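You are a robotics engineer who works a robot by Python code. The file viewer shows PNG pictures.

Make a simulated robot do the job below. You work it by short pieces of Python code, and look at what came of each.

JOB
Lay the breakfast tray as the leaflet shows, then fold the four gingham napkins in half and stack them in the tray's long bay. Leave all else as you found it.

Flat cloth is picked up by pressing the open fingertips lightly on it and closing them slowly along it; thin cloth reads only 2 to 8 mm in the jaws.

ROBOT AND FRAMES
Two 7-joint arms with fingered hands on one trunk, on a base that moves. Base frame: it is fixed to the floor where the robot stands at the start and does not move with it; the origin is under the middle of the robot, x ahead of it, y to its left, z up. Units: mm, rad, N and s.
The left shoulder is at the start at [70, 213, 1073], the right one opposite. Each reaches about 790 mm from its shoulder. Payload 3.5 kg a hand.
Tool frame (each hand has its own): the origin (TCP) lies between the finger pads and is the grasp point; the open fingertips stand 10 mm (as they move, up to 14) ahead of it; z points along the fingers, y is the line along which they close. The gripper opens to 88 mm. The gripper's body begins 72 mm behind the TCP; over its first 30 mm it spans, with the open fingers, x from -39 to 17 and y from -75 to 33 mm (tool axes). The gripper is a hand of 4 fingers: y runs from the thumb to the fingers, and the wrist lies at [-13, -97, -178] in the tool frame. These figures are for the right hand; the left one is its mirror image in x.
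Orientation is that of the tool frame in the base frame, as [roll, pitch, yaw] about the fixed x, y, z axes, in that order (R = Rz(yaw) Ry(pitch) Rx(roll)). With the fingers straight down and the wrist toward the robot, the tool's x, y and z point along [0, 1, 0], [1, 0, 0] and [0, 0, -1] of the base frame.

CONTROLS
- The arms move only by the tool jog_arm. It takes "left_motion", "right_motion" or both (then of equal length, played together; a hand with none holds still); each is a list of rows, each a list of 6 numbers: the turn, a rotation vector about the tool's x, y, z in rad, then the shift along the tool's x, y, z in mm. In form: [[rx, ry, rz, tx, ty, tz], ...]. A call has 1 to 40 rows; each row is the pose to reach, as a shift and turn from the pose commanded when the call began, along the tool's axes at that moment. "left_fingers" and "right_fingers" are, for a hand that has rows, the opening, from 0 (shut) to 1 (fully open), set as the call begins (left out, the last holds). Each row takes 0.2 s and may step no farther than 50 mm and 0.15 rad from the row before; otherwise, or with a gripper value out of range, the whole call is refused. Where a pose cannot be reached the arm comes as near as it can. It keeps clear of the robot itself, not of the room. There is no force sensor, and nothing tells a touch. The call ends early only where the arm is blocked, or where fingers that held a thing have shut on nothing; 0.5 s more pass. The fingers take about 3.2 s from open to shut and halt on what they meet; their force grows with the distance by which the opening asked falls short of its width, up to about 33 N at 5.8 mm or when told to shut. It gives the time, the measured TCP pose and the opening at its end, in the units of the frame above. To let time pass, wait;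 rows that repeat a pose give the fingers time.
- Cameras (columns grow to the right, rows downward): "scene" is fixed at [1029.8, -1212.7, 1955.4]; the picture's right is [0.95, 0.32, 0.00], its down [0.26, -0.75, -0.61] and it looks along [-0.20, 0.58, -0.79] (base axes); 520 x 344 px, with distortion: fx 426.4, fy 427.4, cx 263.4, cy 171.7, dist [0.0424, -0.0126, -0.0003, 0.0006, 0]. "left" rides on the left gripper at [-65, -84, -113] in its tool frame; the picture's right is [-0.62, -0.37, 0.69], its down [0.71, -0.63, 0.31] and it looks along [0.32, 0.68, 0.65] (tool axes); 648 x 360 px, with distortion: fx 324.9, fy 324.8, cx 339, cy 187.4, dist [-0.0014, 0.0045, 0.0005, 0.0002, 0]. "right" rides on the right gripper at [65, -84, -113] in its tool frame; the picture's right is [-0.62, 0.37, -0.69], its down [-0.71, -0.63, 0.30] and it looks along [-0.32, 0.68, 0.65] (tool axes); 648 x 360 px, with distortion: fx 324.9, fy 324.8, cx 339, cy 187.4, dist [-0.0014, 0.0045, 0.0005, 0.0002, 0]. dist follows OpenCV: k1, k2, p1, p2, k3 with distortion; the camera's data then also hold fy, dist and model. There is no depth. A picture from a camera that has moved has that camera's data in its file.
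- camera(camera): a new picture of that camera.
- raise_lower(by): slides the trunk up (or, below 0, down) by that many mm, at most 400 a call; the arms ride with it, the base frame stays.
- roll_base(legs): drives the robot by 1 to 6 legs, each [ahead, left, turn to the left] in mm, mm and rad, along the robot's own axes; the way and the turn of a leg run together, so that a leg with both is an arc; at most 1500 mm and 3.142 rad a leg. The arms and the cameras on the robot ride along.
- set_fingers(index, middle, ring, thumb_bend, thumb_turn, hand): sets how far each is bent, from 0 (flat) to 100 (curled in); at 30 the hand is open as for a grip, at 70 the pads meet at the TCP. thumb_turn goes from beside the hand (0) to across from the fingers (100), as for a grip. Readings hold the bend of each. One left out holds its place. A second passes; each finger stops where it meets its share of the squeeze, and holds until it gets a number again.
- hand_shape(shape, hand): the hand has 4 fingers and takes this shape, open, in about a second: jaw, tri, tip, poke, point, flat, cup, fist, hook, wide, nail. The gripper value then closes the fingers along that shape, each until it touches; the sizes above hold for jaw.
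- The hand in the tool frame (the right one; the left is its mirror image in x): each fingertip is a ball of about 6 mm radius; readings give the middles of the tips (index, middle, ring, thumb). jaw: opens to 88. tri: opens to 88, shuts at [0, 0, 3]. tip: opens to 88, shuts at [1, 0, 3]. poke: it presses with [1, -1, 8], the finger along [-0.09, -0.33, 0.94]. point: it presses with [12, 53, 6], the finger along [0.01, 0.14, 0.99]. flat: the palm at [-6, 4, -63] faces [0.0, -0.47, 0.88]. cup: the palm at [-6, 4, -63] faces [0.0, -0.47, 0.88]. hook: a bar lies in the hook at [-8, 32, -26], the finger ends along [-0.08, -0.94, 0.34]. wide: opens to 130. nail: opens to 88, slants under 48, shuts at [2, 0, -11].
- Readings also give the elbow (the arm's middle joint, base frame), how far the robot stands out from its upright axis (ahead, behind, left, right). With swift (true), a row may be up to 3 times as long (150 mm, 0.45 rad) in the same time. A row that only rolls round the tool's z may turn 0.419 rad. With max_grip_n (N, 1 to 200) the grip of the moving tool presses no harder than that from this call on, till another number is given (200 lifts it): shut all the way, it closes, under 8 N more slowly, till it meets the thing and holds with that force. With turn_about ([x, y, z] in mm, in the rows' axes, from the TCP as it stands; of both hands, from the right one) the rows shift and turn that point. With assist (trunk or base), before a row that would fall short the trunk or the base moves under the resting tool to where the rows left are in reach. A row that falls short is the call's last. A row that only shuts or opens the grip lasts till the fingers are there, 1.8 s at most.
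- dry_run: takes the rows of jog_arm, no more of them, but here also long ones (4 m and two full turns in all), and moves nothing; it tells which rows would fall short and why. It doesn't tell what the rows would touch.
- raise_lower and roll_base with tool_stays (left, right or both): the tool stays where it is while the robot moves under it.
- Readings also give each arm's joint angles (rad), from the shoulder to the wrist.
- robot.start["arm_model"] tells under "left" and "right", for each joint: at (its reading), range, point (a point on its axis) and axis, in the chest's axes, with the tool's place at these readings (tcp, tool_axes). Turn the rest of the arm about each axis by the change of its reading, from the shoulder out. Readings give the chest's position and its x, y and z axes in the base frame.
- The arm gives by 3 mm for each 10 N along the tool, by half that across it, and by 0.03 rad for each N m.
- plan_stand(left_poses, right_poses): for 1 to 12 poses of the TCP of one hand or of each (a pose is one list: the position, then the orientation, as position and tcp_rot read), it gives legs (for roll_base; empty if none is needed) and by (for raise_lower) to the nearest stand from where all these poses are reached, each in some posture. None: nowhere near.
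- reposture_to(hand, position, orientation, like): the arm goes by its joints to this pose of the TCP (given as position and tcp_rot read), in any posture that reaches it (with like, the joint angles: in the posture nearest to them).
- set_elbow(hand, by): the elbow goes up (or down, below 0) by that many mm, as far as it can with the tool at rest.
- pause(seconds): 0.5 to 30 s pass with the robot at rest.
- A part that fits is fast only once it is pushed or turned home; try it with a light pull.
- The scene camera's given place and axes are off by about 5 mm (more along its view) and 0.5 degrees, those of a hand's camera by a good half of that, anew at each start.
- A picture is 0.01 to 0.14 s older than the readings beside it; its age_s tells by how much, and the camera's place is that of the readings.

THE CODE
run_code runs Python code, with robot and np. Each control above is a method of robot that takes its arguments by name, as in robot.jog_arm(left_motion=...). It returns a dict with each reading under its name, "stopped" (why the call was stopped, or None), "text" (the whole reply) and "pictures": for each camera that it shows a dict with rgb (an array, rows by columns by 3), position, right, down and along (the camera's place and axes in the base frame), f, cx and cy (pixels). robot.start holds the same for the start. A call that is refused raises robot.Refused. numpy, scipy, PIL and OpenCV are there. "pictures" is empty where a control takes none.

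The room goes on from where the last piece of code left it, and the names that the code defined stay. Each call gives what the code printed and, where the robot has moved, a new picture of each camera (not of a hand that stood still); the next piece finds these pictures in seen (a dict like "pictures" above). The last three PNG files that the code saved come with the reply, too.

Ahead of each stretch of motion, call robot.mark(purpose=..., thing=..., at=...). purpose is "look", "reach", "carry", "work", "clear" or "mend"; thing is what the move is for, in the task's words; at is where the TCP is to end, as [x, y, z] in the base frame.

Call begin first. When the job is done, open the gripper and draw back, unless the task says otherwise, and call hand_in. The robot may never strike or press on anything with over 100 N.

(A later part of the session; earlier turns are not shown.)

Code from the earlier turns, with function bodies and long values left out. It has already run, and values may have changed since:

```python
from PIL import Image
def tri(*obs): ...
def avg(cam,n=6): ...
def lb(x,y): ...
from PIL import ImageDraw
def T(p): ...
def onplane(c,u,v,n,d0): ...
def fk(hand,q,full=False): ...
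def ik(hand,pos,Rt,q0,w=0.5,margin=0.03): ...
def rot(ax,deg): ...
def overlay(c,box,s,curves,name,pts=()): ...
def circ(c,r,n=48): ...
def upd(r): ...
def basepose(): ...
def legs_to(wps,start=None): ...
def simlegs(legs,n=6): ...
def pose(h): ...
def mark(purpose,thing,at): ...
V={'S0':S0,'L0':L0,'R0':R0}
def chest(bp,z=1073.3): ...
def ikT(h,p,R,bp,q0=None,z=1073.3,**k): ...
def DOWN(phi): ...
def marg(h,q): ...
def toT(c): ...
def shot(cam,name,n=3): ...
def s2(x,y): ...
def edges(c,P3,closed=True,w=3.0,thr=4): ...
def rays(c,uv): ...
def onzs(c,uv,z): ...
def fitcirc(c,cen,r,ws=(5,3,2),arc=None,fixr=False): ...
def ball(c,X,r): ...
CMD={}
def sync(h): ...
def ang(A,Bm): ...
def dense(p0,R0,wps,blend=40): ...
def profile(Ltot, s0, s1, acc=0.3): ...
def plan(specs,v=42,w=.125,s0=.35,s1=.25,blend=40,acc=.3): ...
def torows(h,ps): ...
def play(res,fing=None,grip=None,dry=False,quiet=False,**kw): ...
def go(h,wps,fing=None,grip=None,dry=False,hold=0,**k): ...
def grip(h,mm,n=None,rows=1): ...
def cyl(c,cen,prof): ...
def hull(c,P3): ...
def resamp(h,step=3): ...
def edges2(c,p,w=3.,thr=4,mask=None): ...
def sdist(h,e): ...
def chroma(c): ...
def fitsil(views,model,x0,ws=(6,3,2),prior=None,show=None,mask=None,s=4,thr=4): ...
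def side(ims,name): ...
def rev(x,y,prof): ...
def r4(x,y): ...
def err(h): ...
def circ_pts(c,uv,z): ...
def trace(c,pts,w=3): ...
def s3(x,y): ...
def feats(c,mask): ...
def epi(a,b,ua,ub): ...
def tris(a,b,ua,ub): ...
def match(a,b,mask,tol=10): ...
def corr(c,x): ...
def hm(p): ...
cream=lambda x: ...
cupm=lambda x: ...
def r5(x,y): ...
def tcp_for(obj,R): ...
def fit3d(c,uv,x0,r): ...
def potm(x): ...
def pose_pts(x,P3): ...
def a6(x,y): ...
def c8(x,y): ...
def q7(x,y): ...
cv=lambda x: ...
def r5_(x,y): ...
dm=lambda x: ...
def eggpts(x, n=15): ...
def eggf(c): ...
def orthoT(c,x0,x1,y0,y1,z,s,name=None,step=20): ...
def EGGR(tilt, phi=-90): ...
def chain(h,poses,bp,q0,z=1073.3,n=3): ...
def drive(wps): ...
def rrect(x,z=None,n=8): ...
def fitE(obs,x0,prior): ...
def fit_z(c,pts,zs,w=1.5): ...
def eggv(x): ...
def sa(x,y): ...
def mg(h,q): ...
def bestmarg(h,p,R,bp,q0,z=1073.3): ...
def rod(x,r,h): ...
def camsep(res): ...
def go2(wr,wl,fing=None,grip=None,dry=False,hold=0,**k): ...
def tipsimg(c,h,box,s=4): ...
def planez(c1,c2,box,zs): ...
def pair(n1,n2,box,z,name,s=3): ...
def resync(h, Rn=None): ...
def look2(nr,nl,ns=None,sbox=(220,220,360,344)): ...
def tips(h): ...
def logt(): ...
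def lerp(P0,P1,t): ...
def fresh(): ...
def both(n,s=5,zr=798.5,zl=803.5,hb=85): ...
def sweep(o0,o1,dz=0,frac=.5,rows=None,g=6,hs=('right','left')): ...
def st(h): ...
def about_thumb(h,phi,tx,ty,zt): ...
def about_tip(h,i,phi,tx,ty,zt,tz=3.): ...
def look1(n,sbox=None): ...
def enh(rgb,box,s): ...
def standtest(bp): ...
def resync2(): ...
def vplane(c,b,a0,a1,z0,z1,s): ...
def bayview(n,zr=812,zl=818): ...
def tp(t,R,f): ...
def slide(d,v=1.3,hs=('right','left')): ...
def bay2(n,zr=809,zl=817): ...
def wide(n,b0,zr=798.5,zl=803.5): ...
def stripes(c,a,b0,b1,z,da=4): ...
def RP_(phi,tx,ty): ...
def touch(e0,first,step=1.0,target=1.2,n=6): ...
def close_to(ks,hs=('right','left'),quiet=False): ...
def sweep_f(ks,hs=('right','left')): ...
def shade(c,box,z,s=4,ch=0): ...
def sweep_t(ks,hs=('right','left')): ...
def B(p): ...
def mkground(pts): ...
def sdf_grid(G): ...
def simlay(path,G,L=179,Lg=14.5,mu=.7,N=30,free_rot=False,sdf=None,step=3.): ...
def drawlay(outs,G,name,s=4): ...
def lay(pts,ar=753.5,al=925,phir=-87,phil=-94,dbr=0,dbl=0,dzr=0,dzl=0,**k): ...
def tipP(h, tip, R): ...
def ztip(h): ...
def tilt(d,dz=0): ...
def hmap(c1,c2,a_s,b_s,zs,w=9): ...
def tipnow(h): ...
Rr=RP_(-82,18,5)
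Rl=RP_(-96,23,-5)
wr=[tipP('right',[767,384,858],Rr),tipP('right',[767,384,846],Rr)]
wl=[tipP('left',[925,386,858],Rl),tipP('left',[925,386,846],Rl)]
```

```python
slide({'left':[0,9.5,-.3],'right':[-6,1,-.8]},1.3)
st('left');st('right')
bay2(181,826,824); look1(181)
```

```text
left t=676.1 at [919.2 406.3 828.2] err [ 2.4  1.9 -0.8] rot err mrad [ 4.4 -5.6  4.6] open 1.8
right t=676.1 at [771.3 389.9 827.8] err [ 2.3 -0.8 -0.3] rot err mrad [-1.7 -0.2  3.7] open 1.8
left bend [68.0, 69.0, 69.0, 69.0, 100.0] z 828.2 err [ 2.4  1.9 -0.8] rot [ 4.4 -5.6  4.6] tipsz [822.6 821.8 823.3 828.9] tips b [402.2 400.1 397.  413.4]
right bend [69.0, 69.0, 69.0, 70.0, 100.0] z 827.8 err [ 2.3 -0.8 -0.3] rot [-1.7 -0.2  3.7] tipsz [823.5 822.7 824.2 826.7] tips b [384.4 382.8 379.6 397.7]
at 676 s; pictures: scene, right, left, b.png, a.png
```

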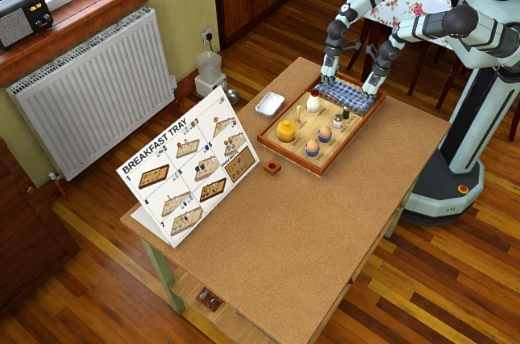

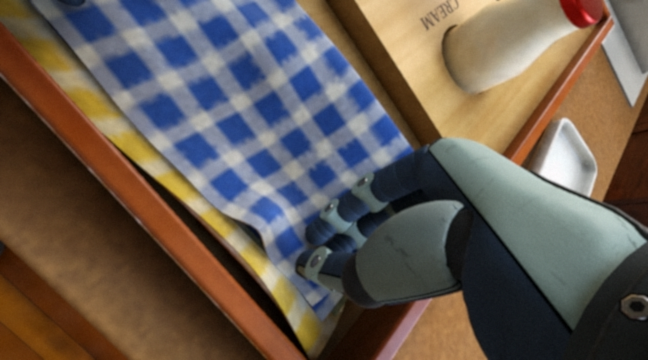

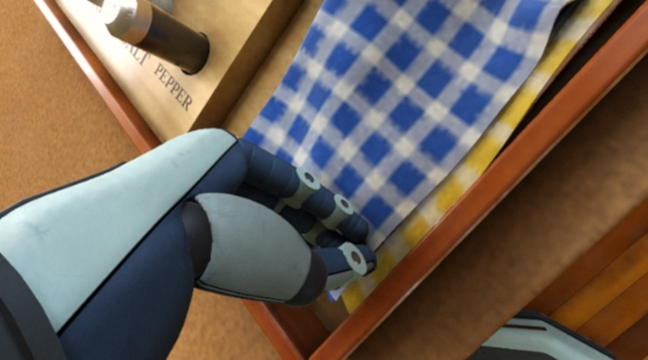

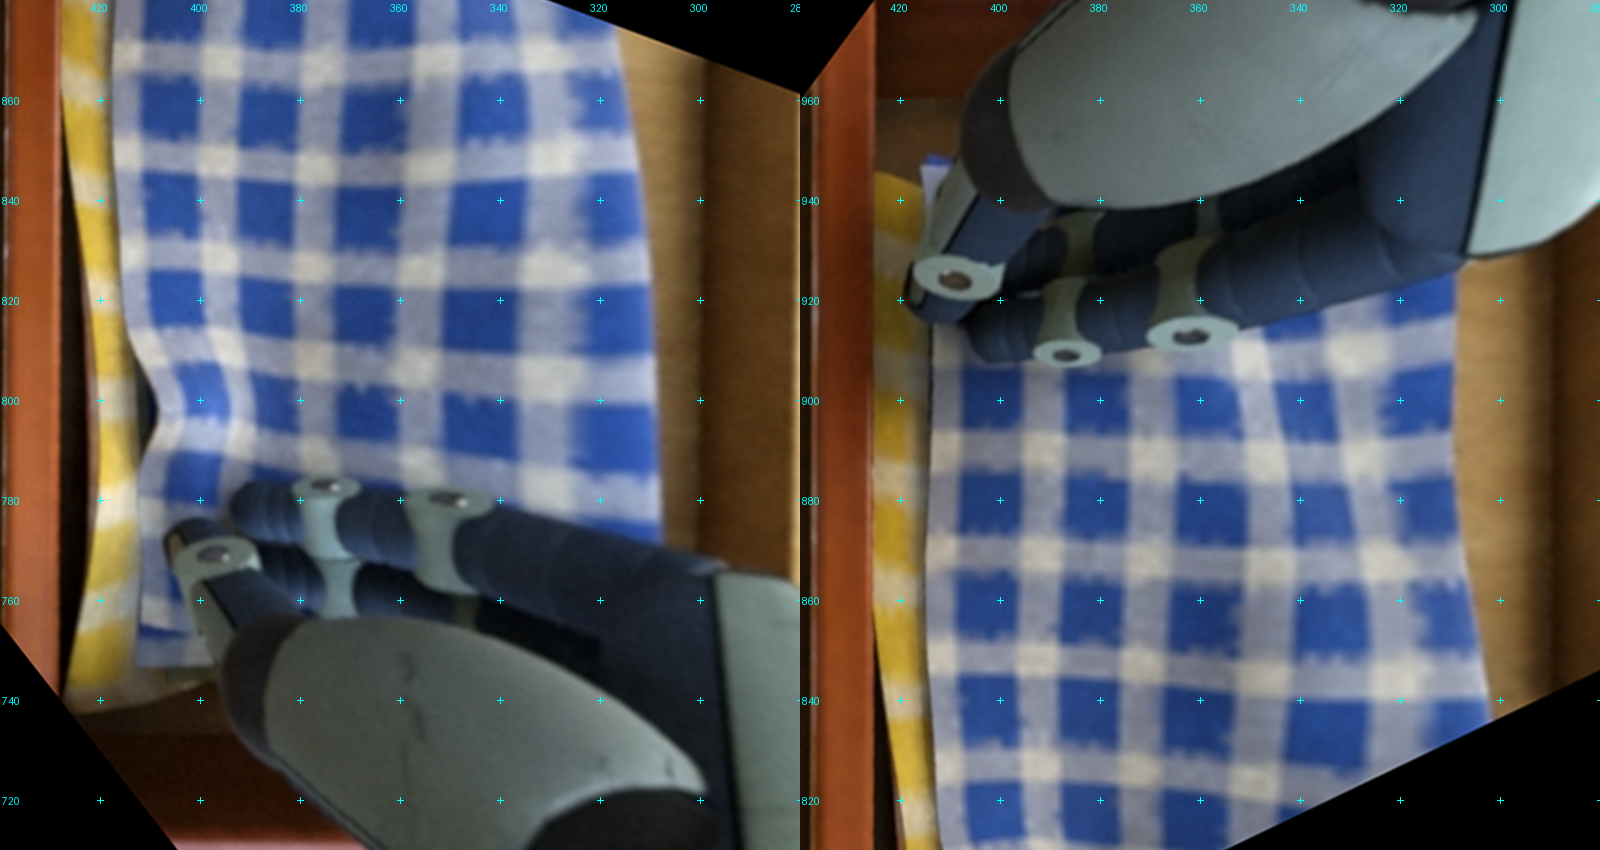

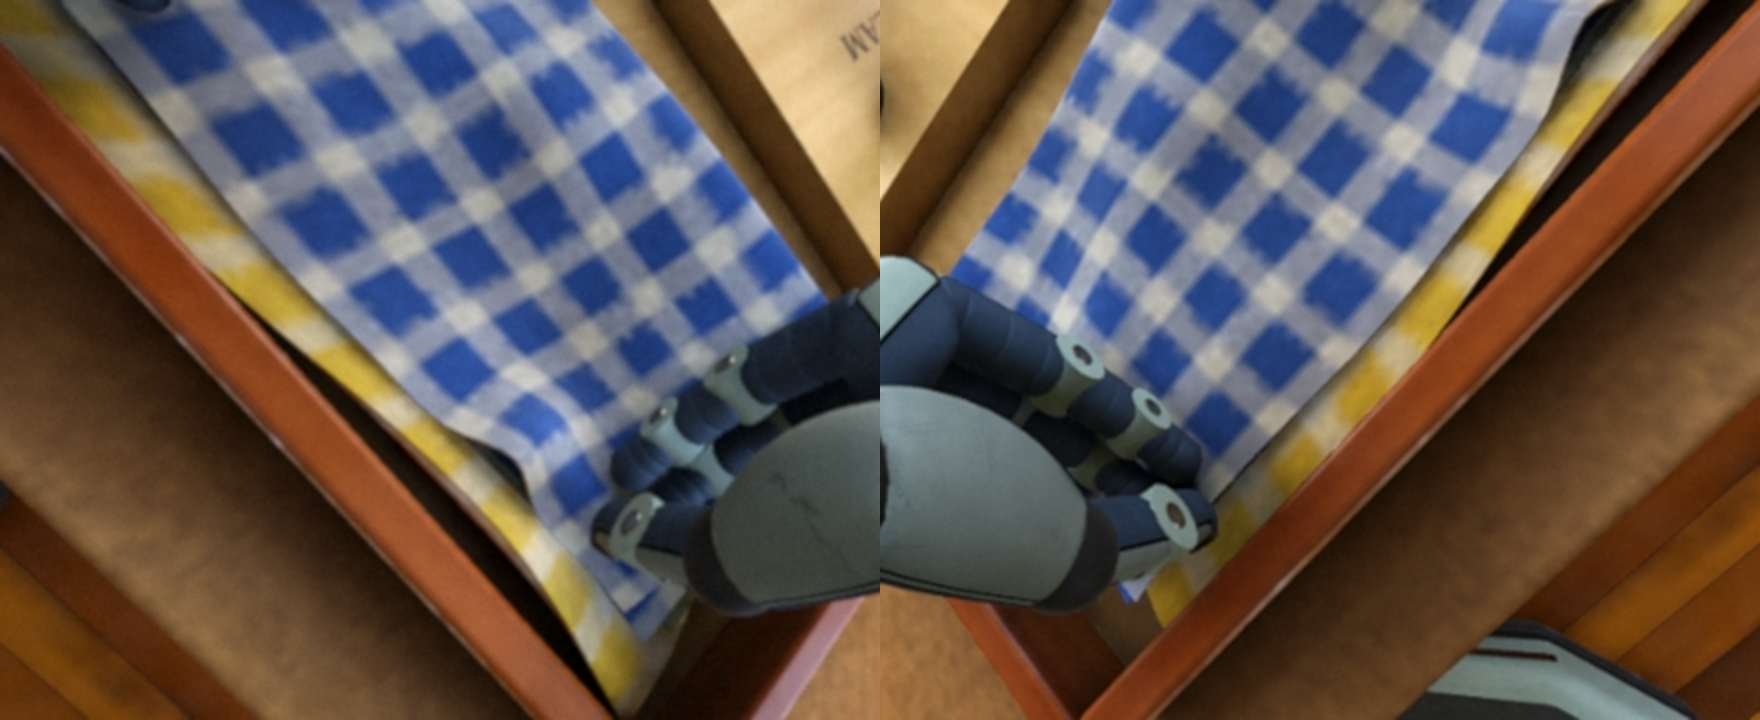

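```python
play({'right':[(CMD['right'][0]-[0,0,1.8],CMD['right'][1])]})
slide({'right':[-6.5,1,0]},1.3)
st('right')
bay2(182,826,824); look1(182)
```

```text
right t=676.8 at [770.7 389.8 825.8] err [ 1.7 -0.9 -0.5] rot err mrad [-1.7 -0.2  3.7] open 1.8
right t=678.4 at [764.2 390.8 826.1] err [ 1.7 -0.9 -0.2] rot err mrad [-1.7 -0.2  3.7] open 1.8
right bend [69.0, 70.0, 69.0, 70.0, 100.0] z 826.1 err [ 1.7 -0.9 -0.2] rot [-1.7 -0.2  3.7] tipsz [821.8 821.  822.5 825. ] tips b [385.3 383.7 380.5 398.6]
at 678 s; pictures: scene, right, b.png, a.png
```

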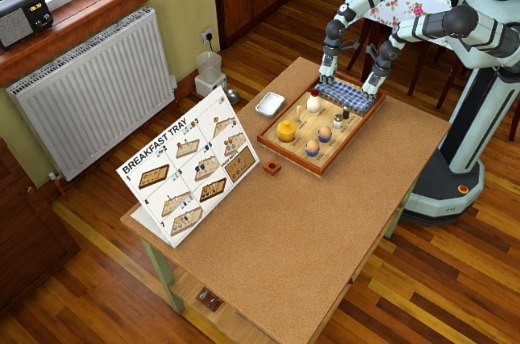

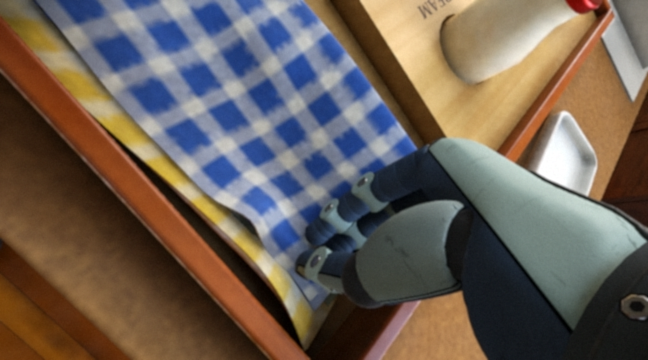

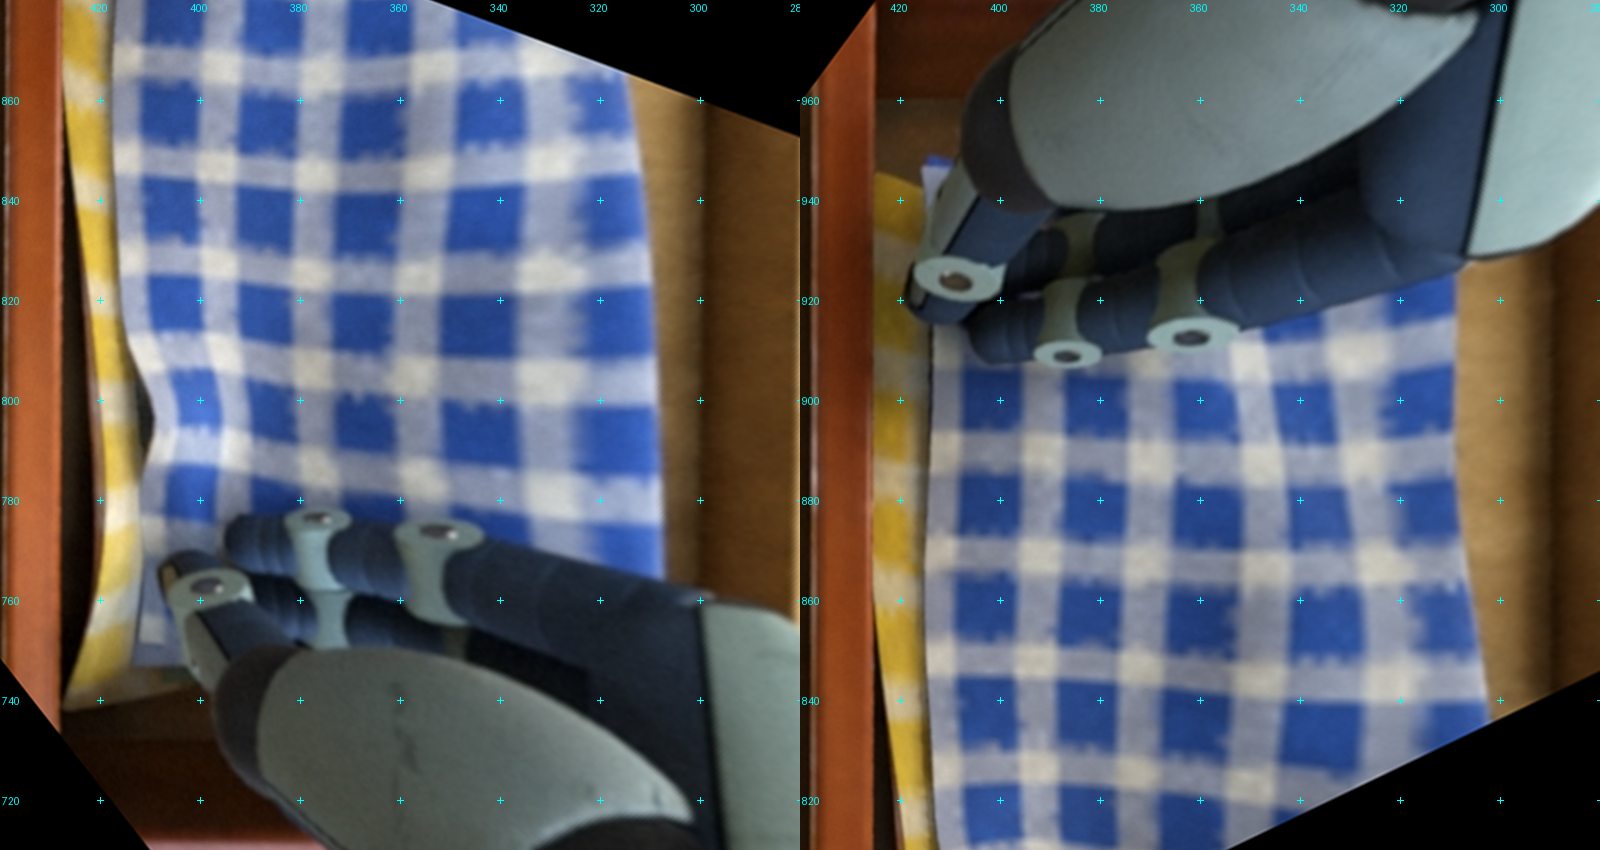

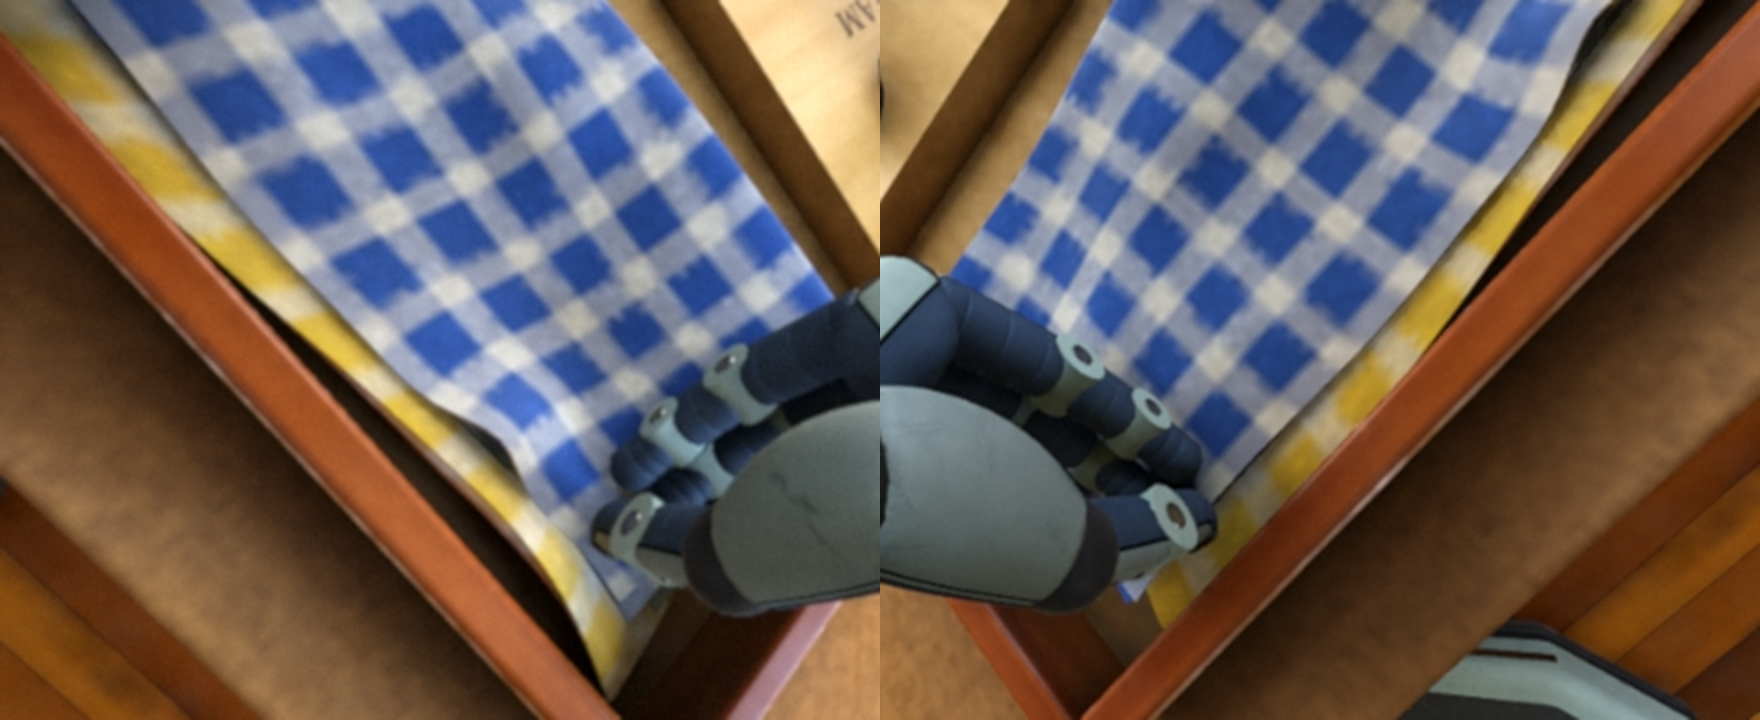

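```python
mark('clear','blue napkin',tipP('left',[926,385,890],Rl)[0])
tr,tl=tipnow('right'),tipnow('left')
go2([tipP('right',tr+[0,0,25],Rr),tipP('right',[756,378,890],Rr)],[tipP('left',tl+[0,0,25],Rl),tipP('left',[928,378,890],Rl)],v=30,s0=.25)
bay2(183,830,830); look1(183,(290,50,400,130))
```

```text
right t=679.7 at [766.  382.7 894.6] err [ 2.  -1.  -0.8] rot err mrad [-0.8  0.9  3.8] open 1.8
left t=679.7 at [921.2 384.  894.6] err [ 1.4  1.  -1.2] rot err mrad [ 4.5 -3.6  5.6] open 1.8
at 680 s; pictures: scene, right, left, b.png, a.png, d.png
```

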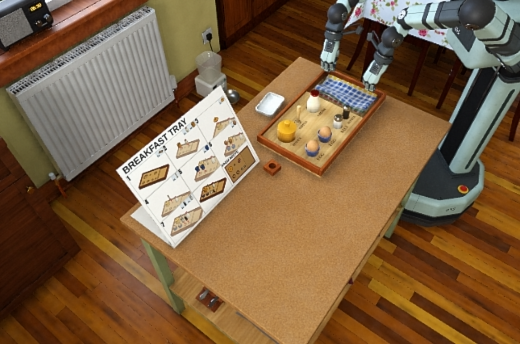

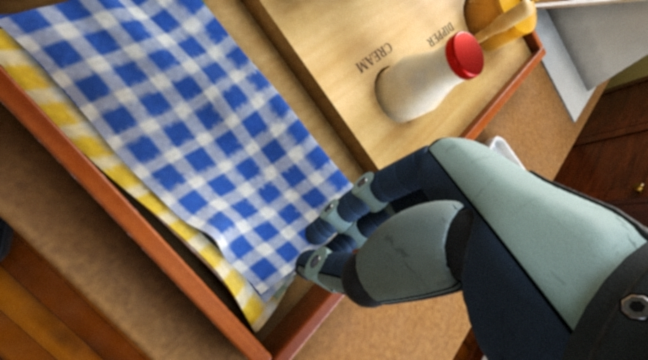

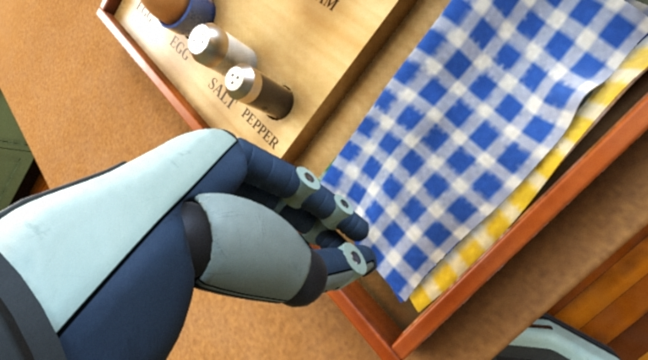

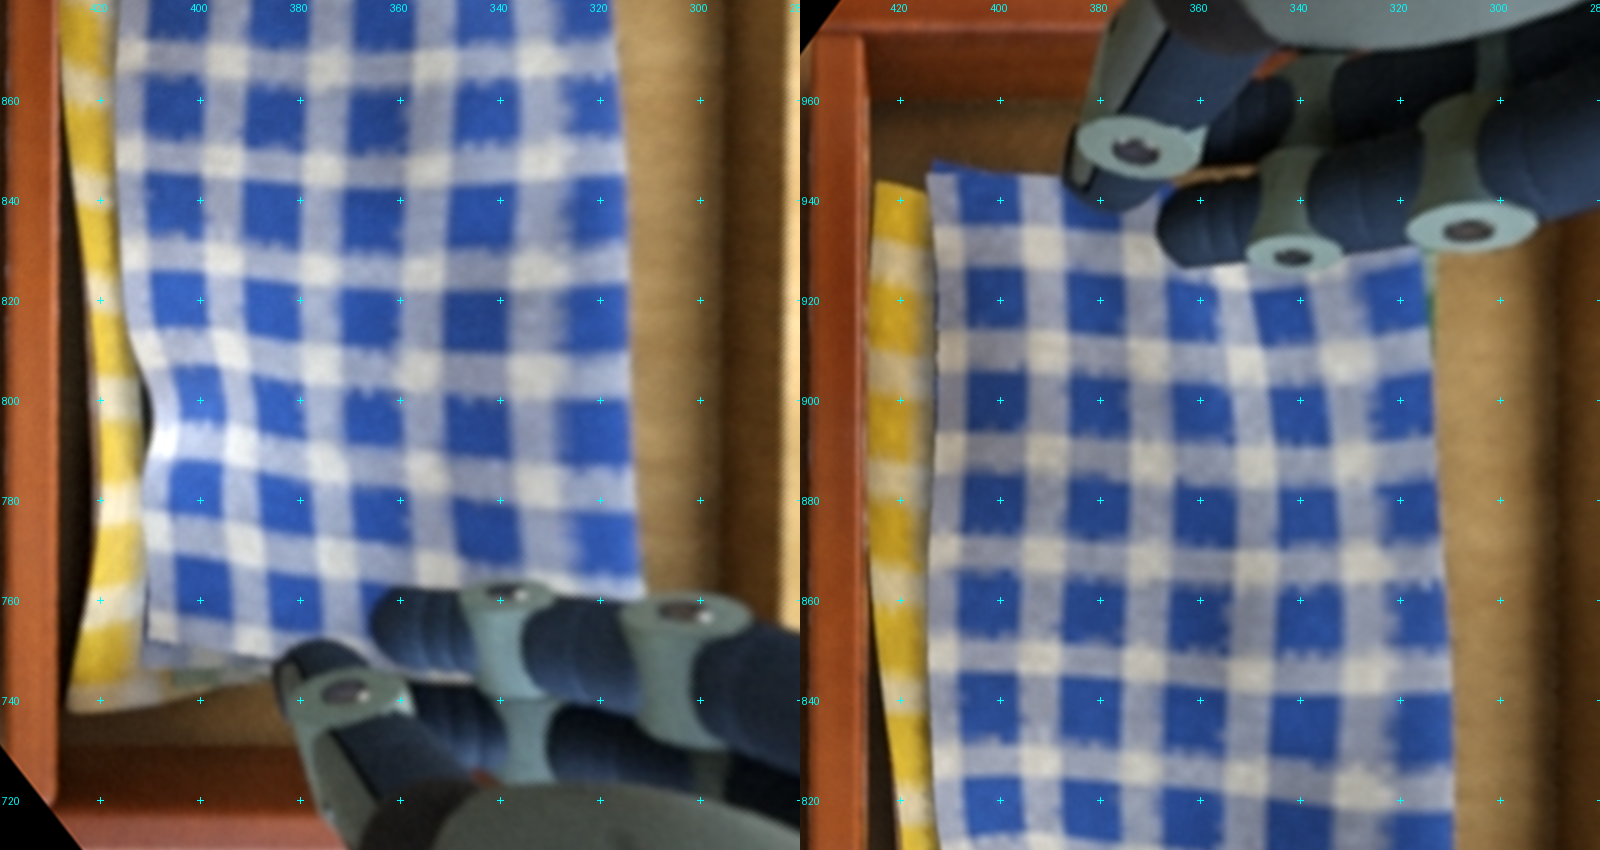

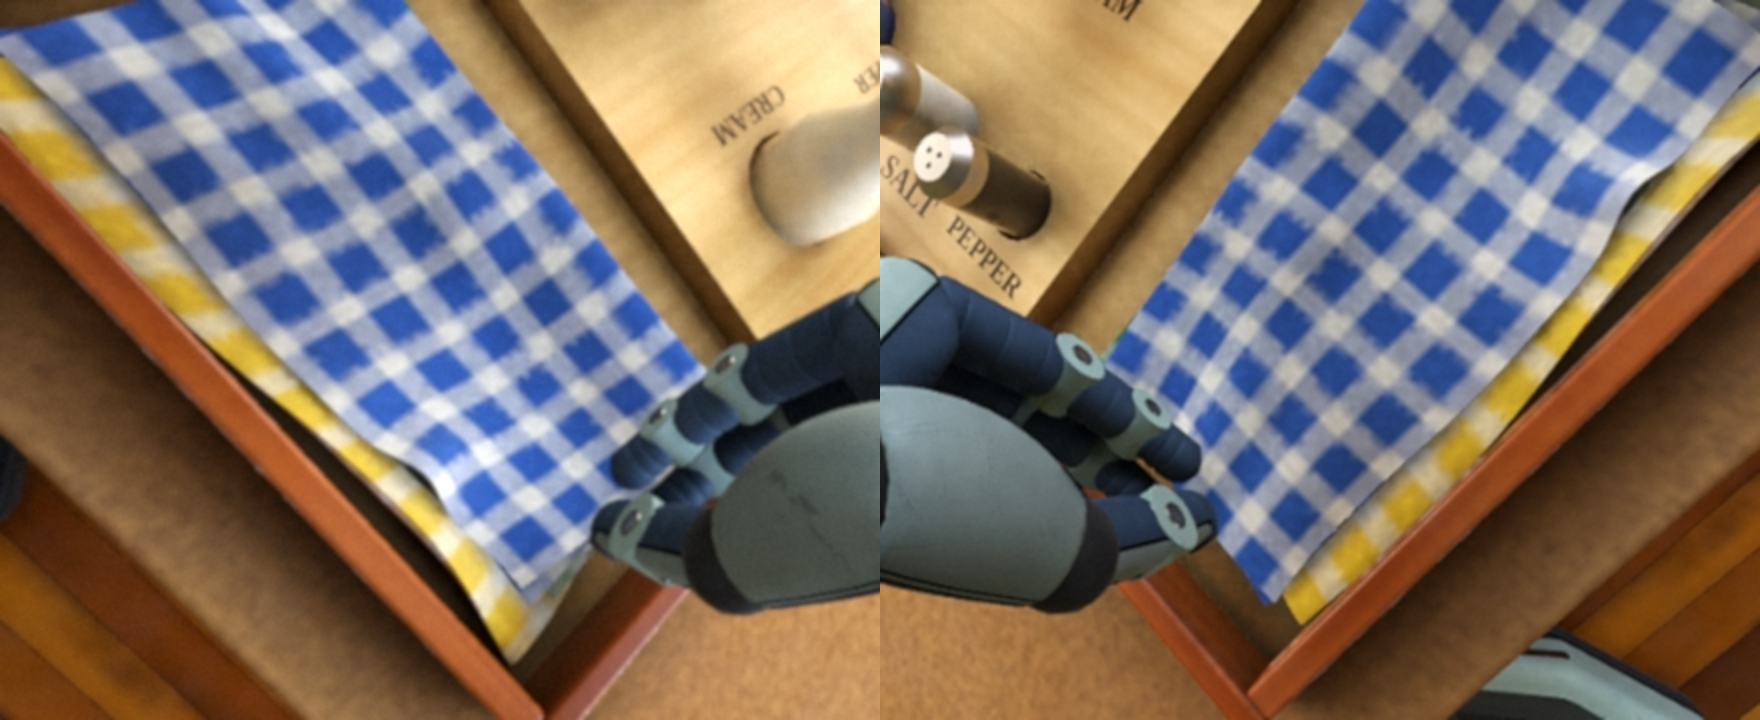

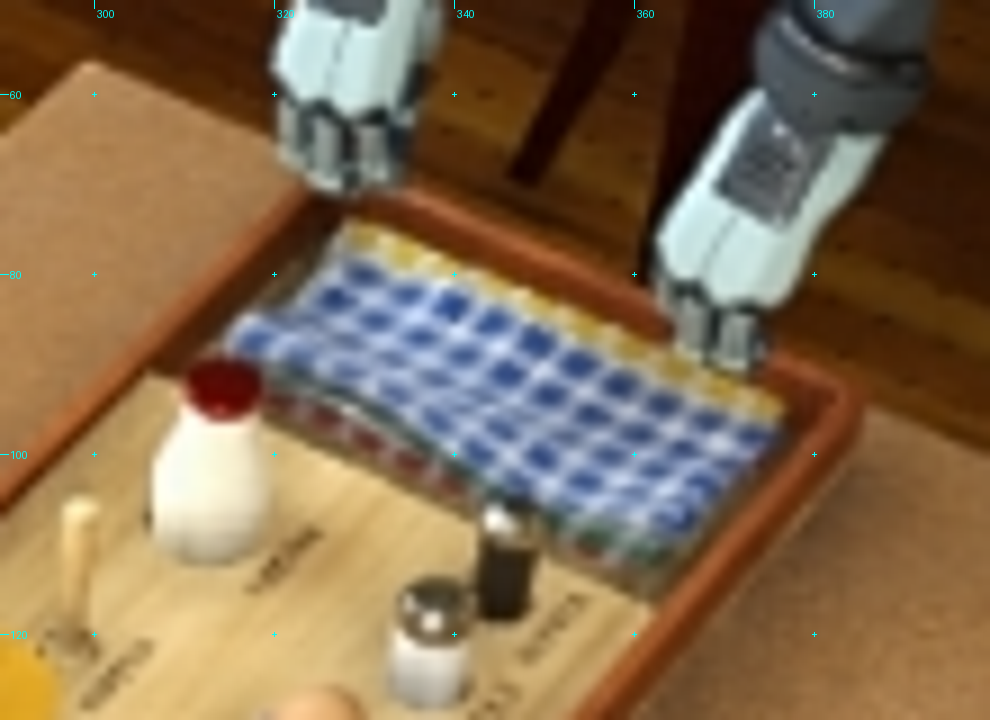

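```python
import cv2
from scipy import ndimage as ndi
def projc(c,P):
    d=P-c['position'];x=d@c['right'];y=d@c['down'];z=d@c['along']
    return c['cx']+c['f']*x/z, c['cy']+c['f']*y/z
aa,bb=np.meshgrid(np.arange(750,946,1.),np.arange(312,416,1.),indexing='ij')
zs=np.arange(815,866,1.)
def samp(c,z):
    P=np.stack([aa,bb,np.full_like(aa,z)],-1);u,v=projc(c,P)
    g=c['rgb'][...,0].astype(np.float32)
    im=cv2.remap(g,u.astype(np.float32),v.astype(np.float32),cv2.INTER_LINEAR,borderValue=np.nan)
    return im
def ncc(A,Bm,w=21):
    ok=np.isfinite(A)&np.isfinite(Bm);A=np.nan_to_num(A);Bm=np.nan_to_num(Bm)
    f=lambda x:ndi.uniform_filter(x,w)
    ma,mb=f(A),f(Bm);r=(f(A*Bm)-ma*mb)/np.sqrt(np.maximum((f(A*A)-ma*ma)*(f(Bm*Bm)-mb*mb),1e-6))
    r[f(ok.astype(float))<.99]=-1;return r
for pair in [('R183','L183'),('R182','R183'),('L182','L183'),('R182','L182')]:
    C=np.array([ncc(samp(V[pair[0]],z),samp(V[pair[1]],z)) for z in zs]);Z=zs[C.argmax(0)];Q=C.max(0)
    print(pair)
    for b_ in (324,340,360,380,402):
        print(b_,' '.join('%4d'%Z[a_-750,b_-312] if Q[a_-750,b_-312]>.85 else '   .' for a_ in range(765,940,15)))
```

```text
('R183', 'L183')
324    .    .    .    .    .    .    .    .    .    .    .    .
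340    .    .    .    .    .    .    .    .    .    .    .    .
360    .    .    .    .    .    .    .    .    .    .    .    .
380    .    .    .    .    .    .    .    .    .    .    .    .
402    .    .    .    .    .    .    .    .    .    .    .    .
('R182', 'R183')
324    .  828  828  827  828  827  823    .    .    .    .    .
340    .  830  829  828  820  821  821    .    .    .    .    .
360    .  815  815  815  815  815  815  815    .    .    .    .
380    .    .  815  815  815  815  815  815    .    .    .    .
402    .  815  819  815  815  815  815  815  815    .    .    .
('L182', 'L183')
324    .    .    .    .    .  826  828  825  822  821  827    .
340    .    .    .    .    .  824  826  824  821  820    .    .
360    .    .    .    .  817  815  816  816  818  820    .    .
380    .    .    .  817  817  816  816  816  816  815    .    .
402    .    .    .  822  821  819  817  817  817  816    .    .
('R182', 'L182')
324    .    .    .    .    .    .    .    .    .    .    .    .
340    .    .    .    .    .    .    .    .    .    .    .    .
360    .    .    .    .    .    .    .    .    .    .    .    .
380    .    .    .    .    .    .    .    .    .    .    .    .
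402    .    .    .    .    .    .    .    .    .    .    .    .
at 680 s; pictures: none, as the robot has not moved
```

```python
S=shot('scene','S184',8)
print([k for k in V if k.startswith('S')][-14:])
def crop(k): return Image.fromarray(V[k]['rgb'][68:122,305:390]).resize((850,540),Image.LANCZOS)
ks=[k for k in V if k.startswith('S')][-14:]
im=crop('S184').resize((1700,1080),Image.LANCZOS);im.save('d.png')
W=Image.new('RGB',(4*425,4*270))
for i,k in enumerate(ks):
    c=crop(k).resize((425,270));ImageDraw.Draw(c).text((4,4),k,fill=(0,255,255));W.paste(c,(i%4*425,i//4*270))
W.save('a.png')
```

```text
['S155', 'S156', 'S157', 'S161', 'S169', 'S170', 'S171', 'S172', 'S173', 'S174', 'S175', 'S176', 'S183', 'S184']
at 680 s; pictures: d.png, a.png
```

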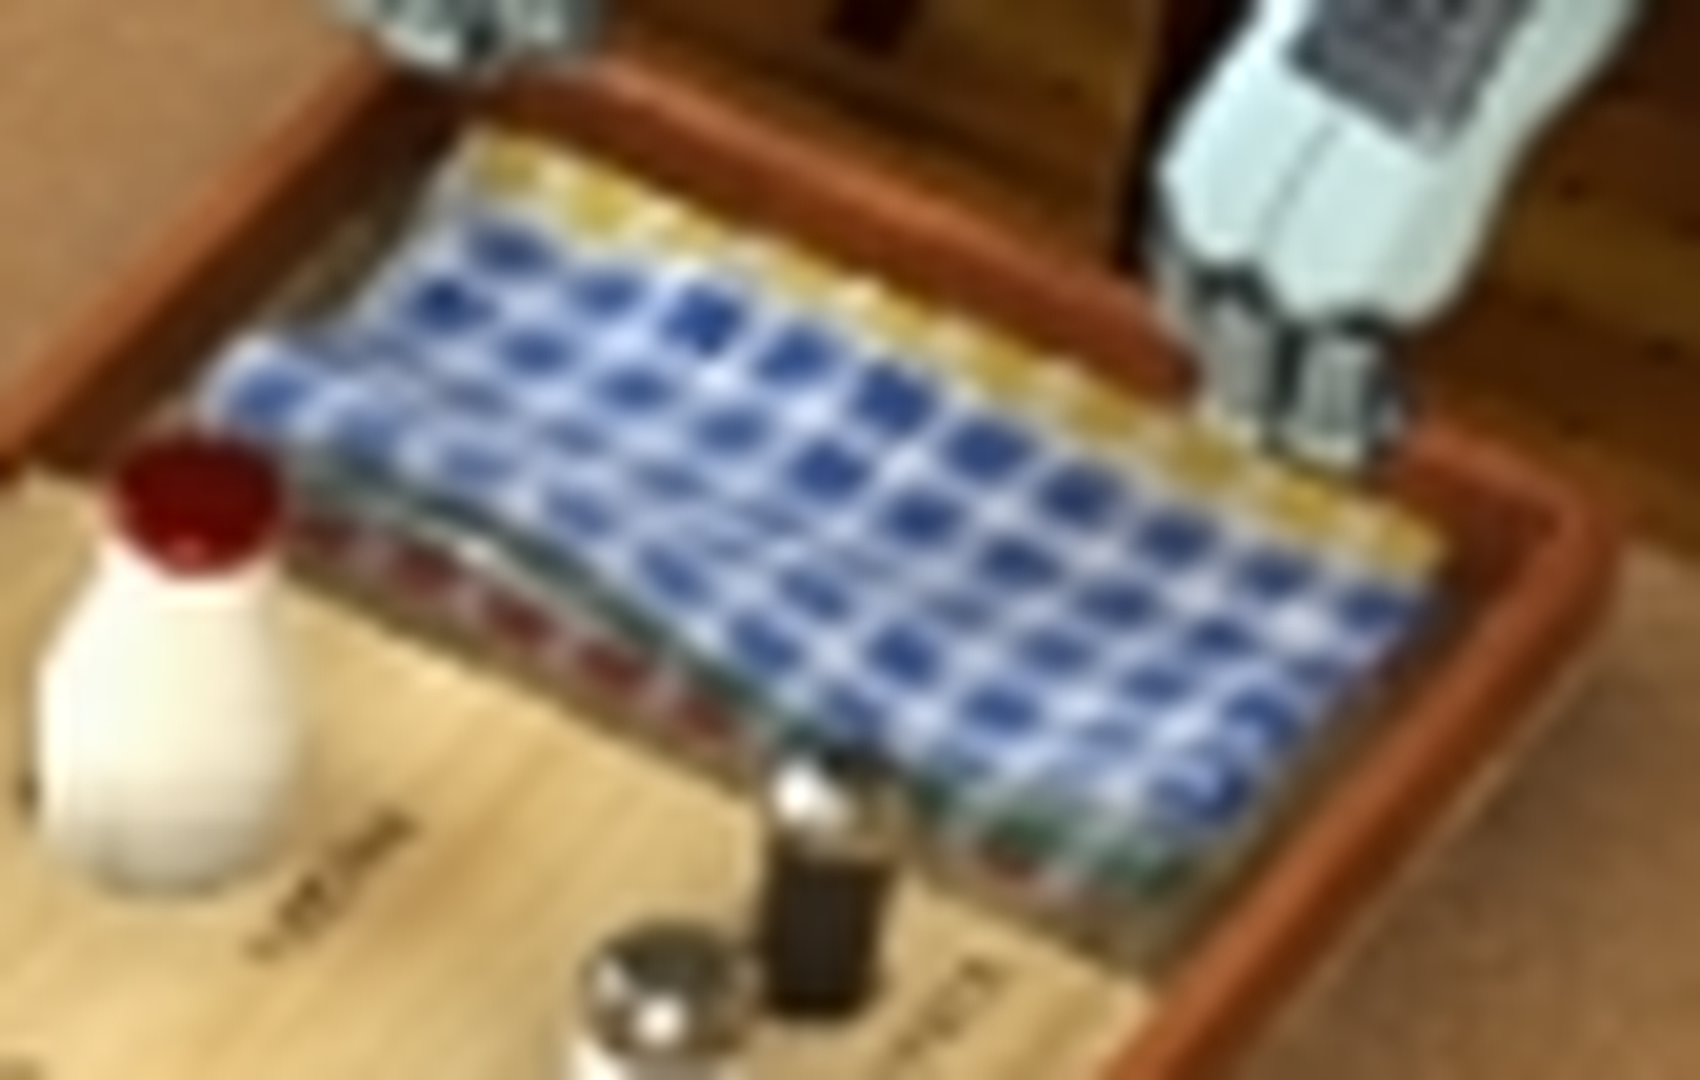

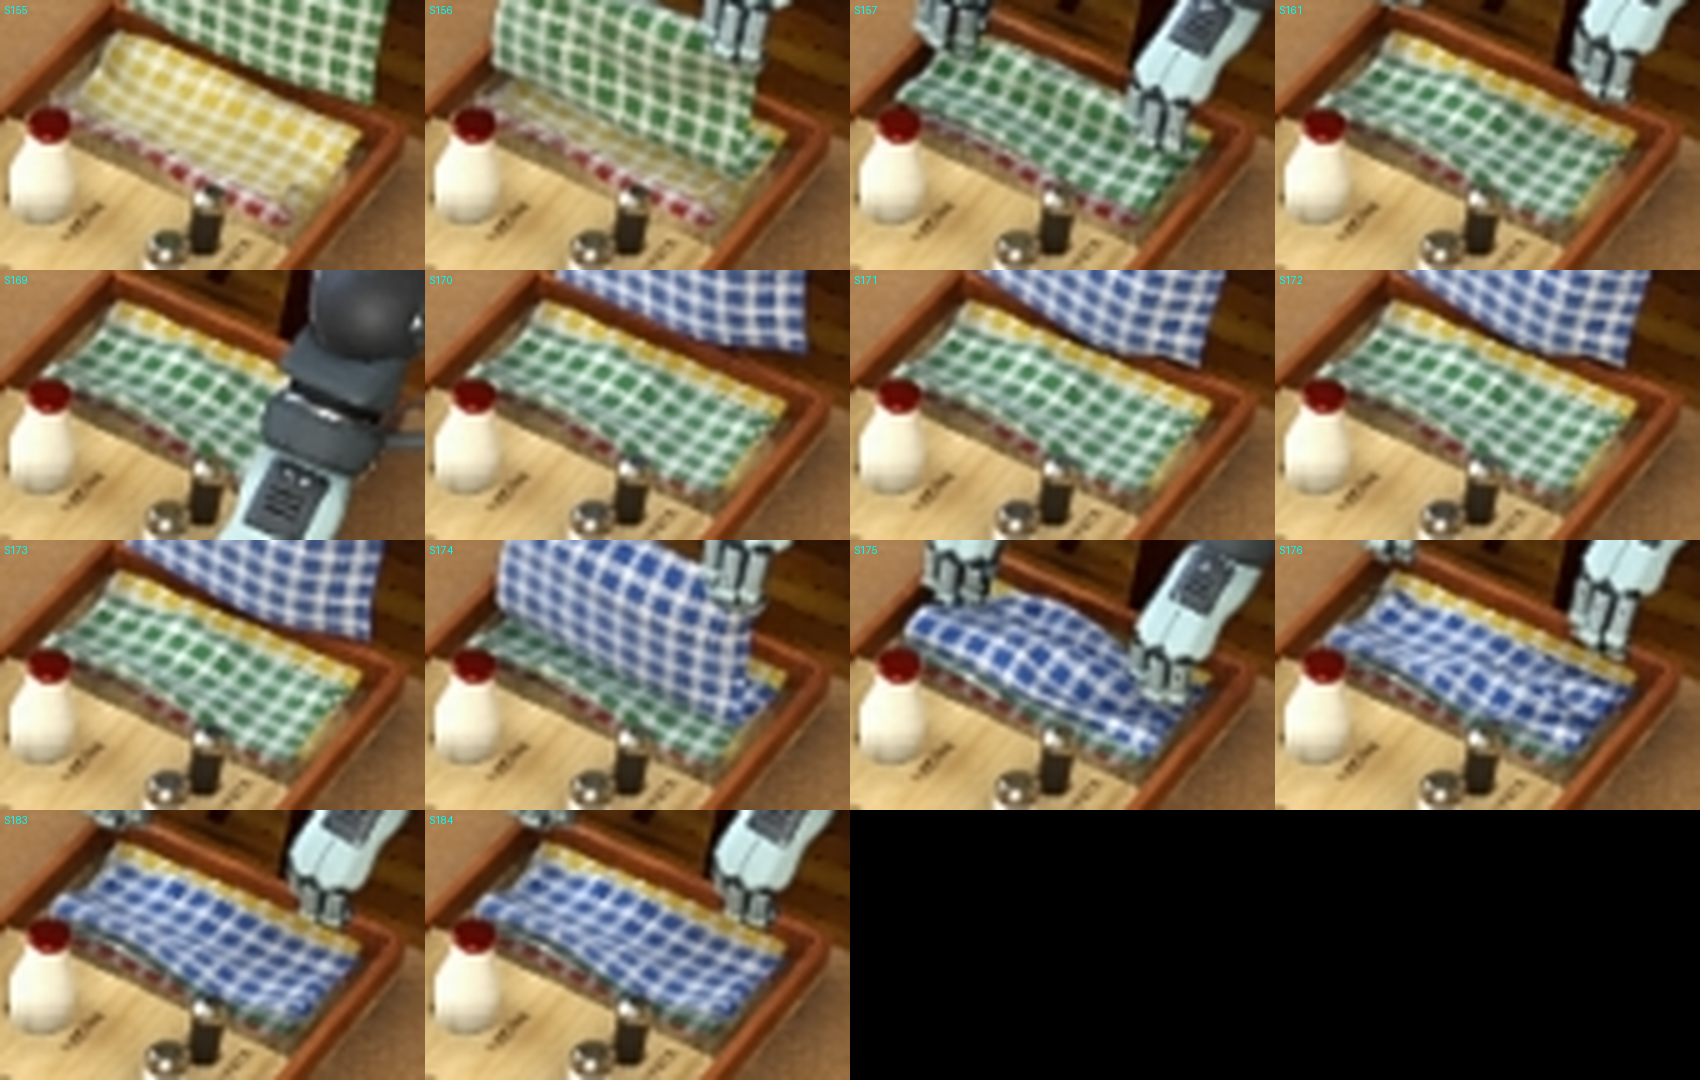

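```python
R1,R2=RP_(-88,10,0),RP_(-92,10,0)
wr=[(np.array([758,400,960.]),Rr),(np.array([735,510,1030.]),R1)]
wl=[(np.array([928,400,960.]),Rl),(np.array([965,510,1030.]),R2)]
r=go2(wr,wl,dry=True)
if 'every row is in reach' in r['text']:
    mark('clear','breakfast tray',[735,510,1030])
    go2(wr,wl,fing=88,hold=2)
    cr=shot('right','R185',3);cl=shot('left','L185',3);S=shot('scene','S185',8)
    Image.fromarray(cr['rgb']).resize((1620,900),Image.BICUBIC).save('a.png')
    Image.fromarray(cl['rgb']).resize((1620,900),Image.BICUBIC).save('b.png')
    Image.fromarray(S['rgb'][55:250,110:400]).resize((1740,1170),Image.LANCZOS).save('d.png')
```

```text
8 rows: every row is in reach
left fingertips at the last pose, as now bent (base frame): [[1067.0, 193.0, 1025.0], [1080.0, 188.0, 1026.0], [1093.0, 182.0, 1028.0], [1076.0, 204.0, 1029.0]]
right fingertips at the last pose, as now bent (base frame): [[859.0, 257.0, 1025.0], [845.0, 261.0, 1025.0], [831.0, 263.0, 1028.0], [858.0, 273.0, 1028.0]]
right t=682.3 at [ 735.8  510.5 1029.5] err [ 0.8  0.5 -0.5] rot err mrad [ 0.2 -5.   4.5] open 81.0
left t=682.3 at [ 964.7  511.4 1029.6] err [-0.3  1.4 -0.4] rot err mrad [ 9.9 -5.3  2.4] open 86.4
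at 685 s; pictures: scene, right, left, a.png, b.png, d.png
```

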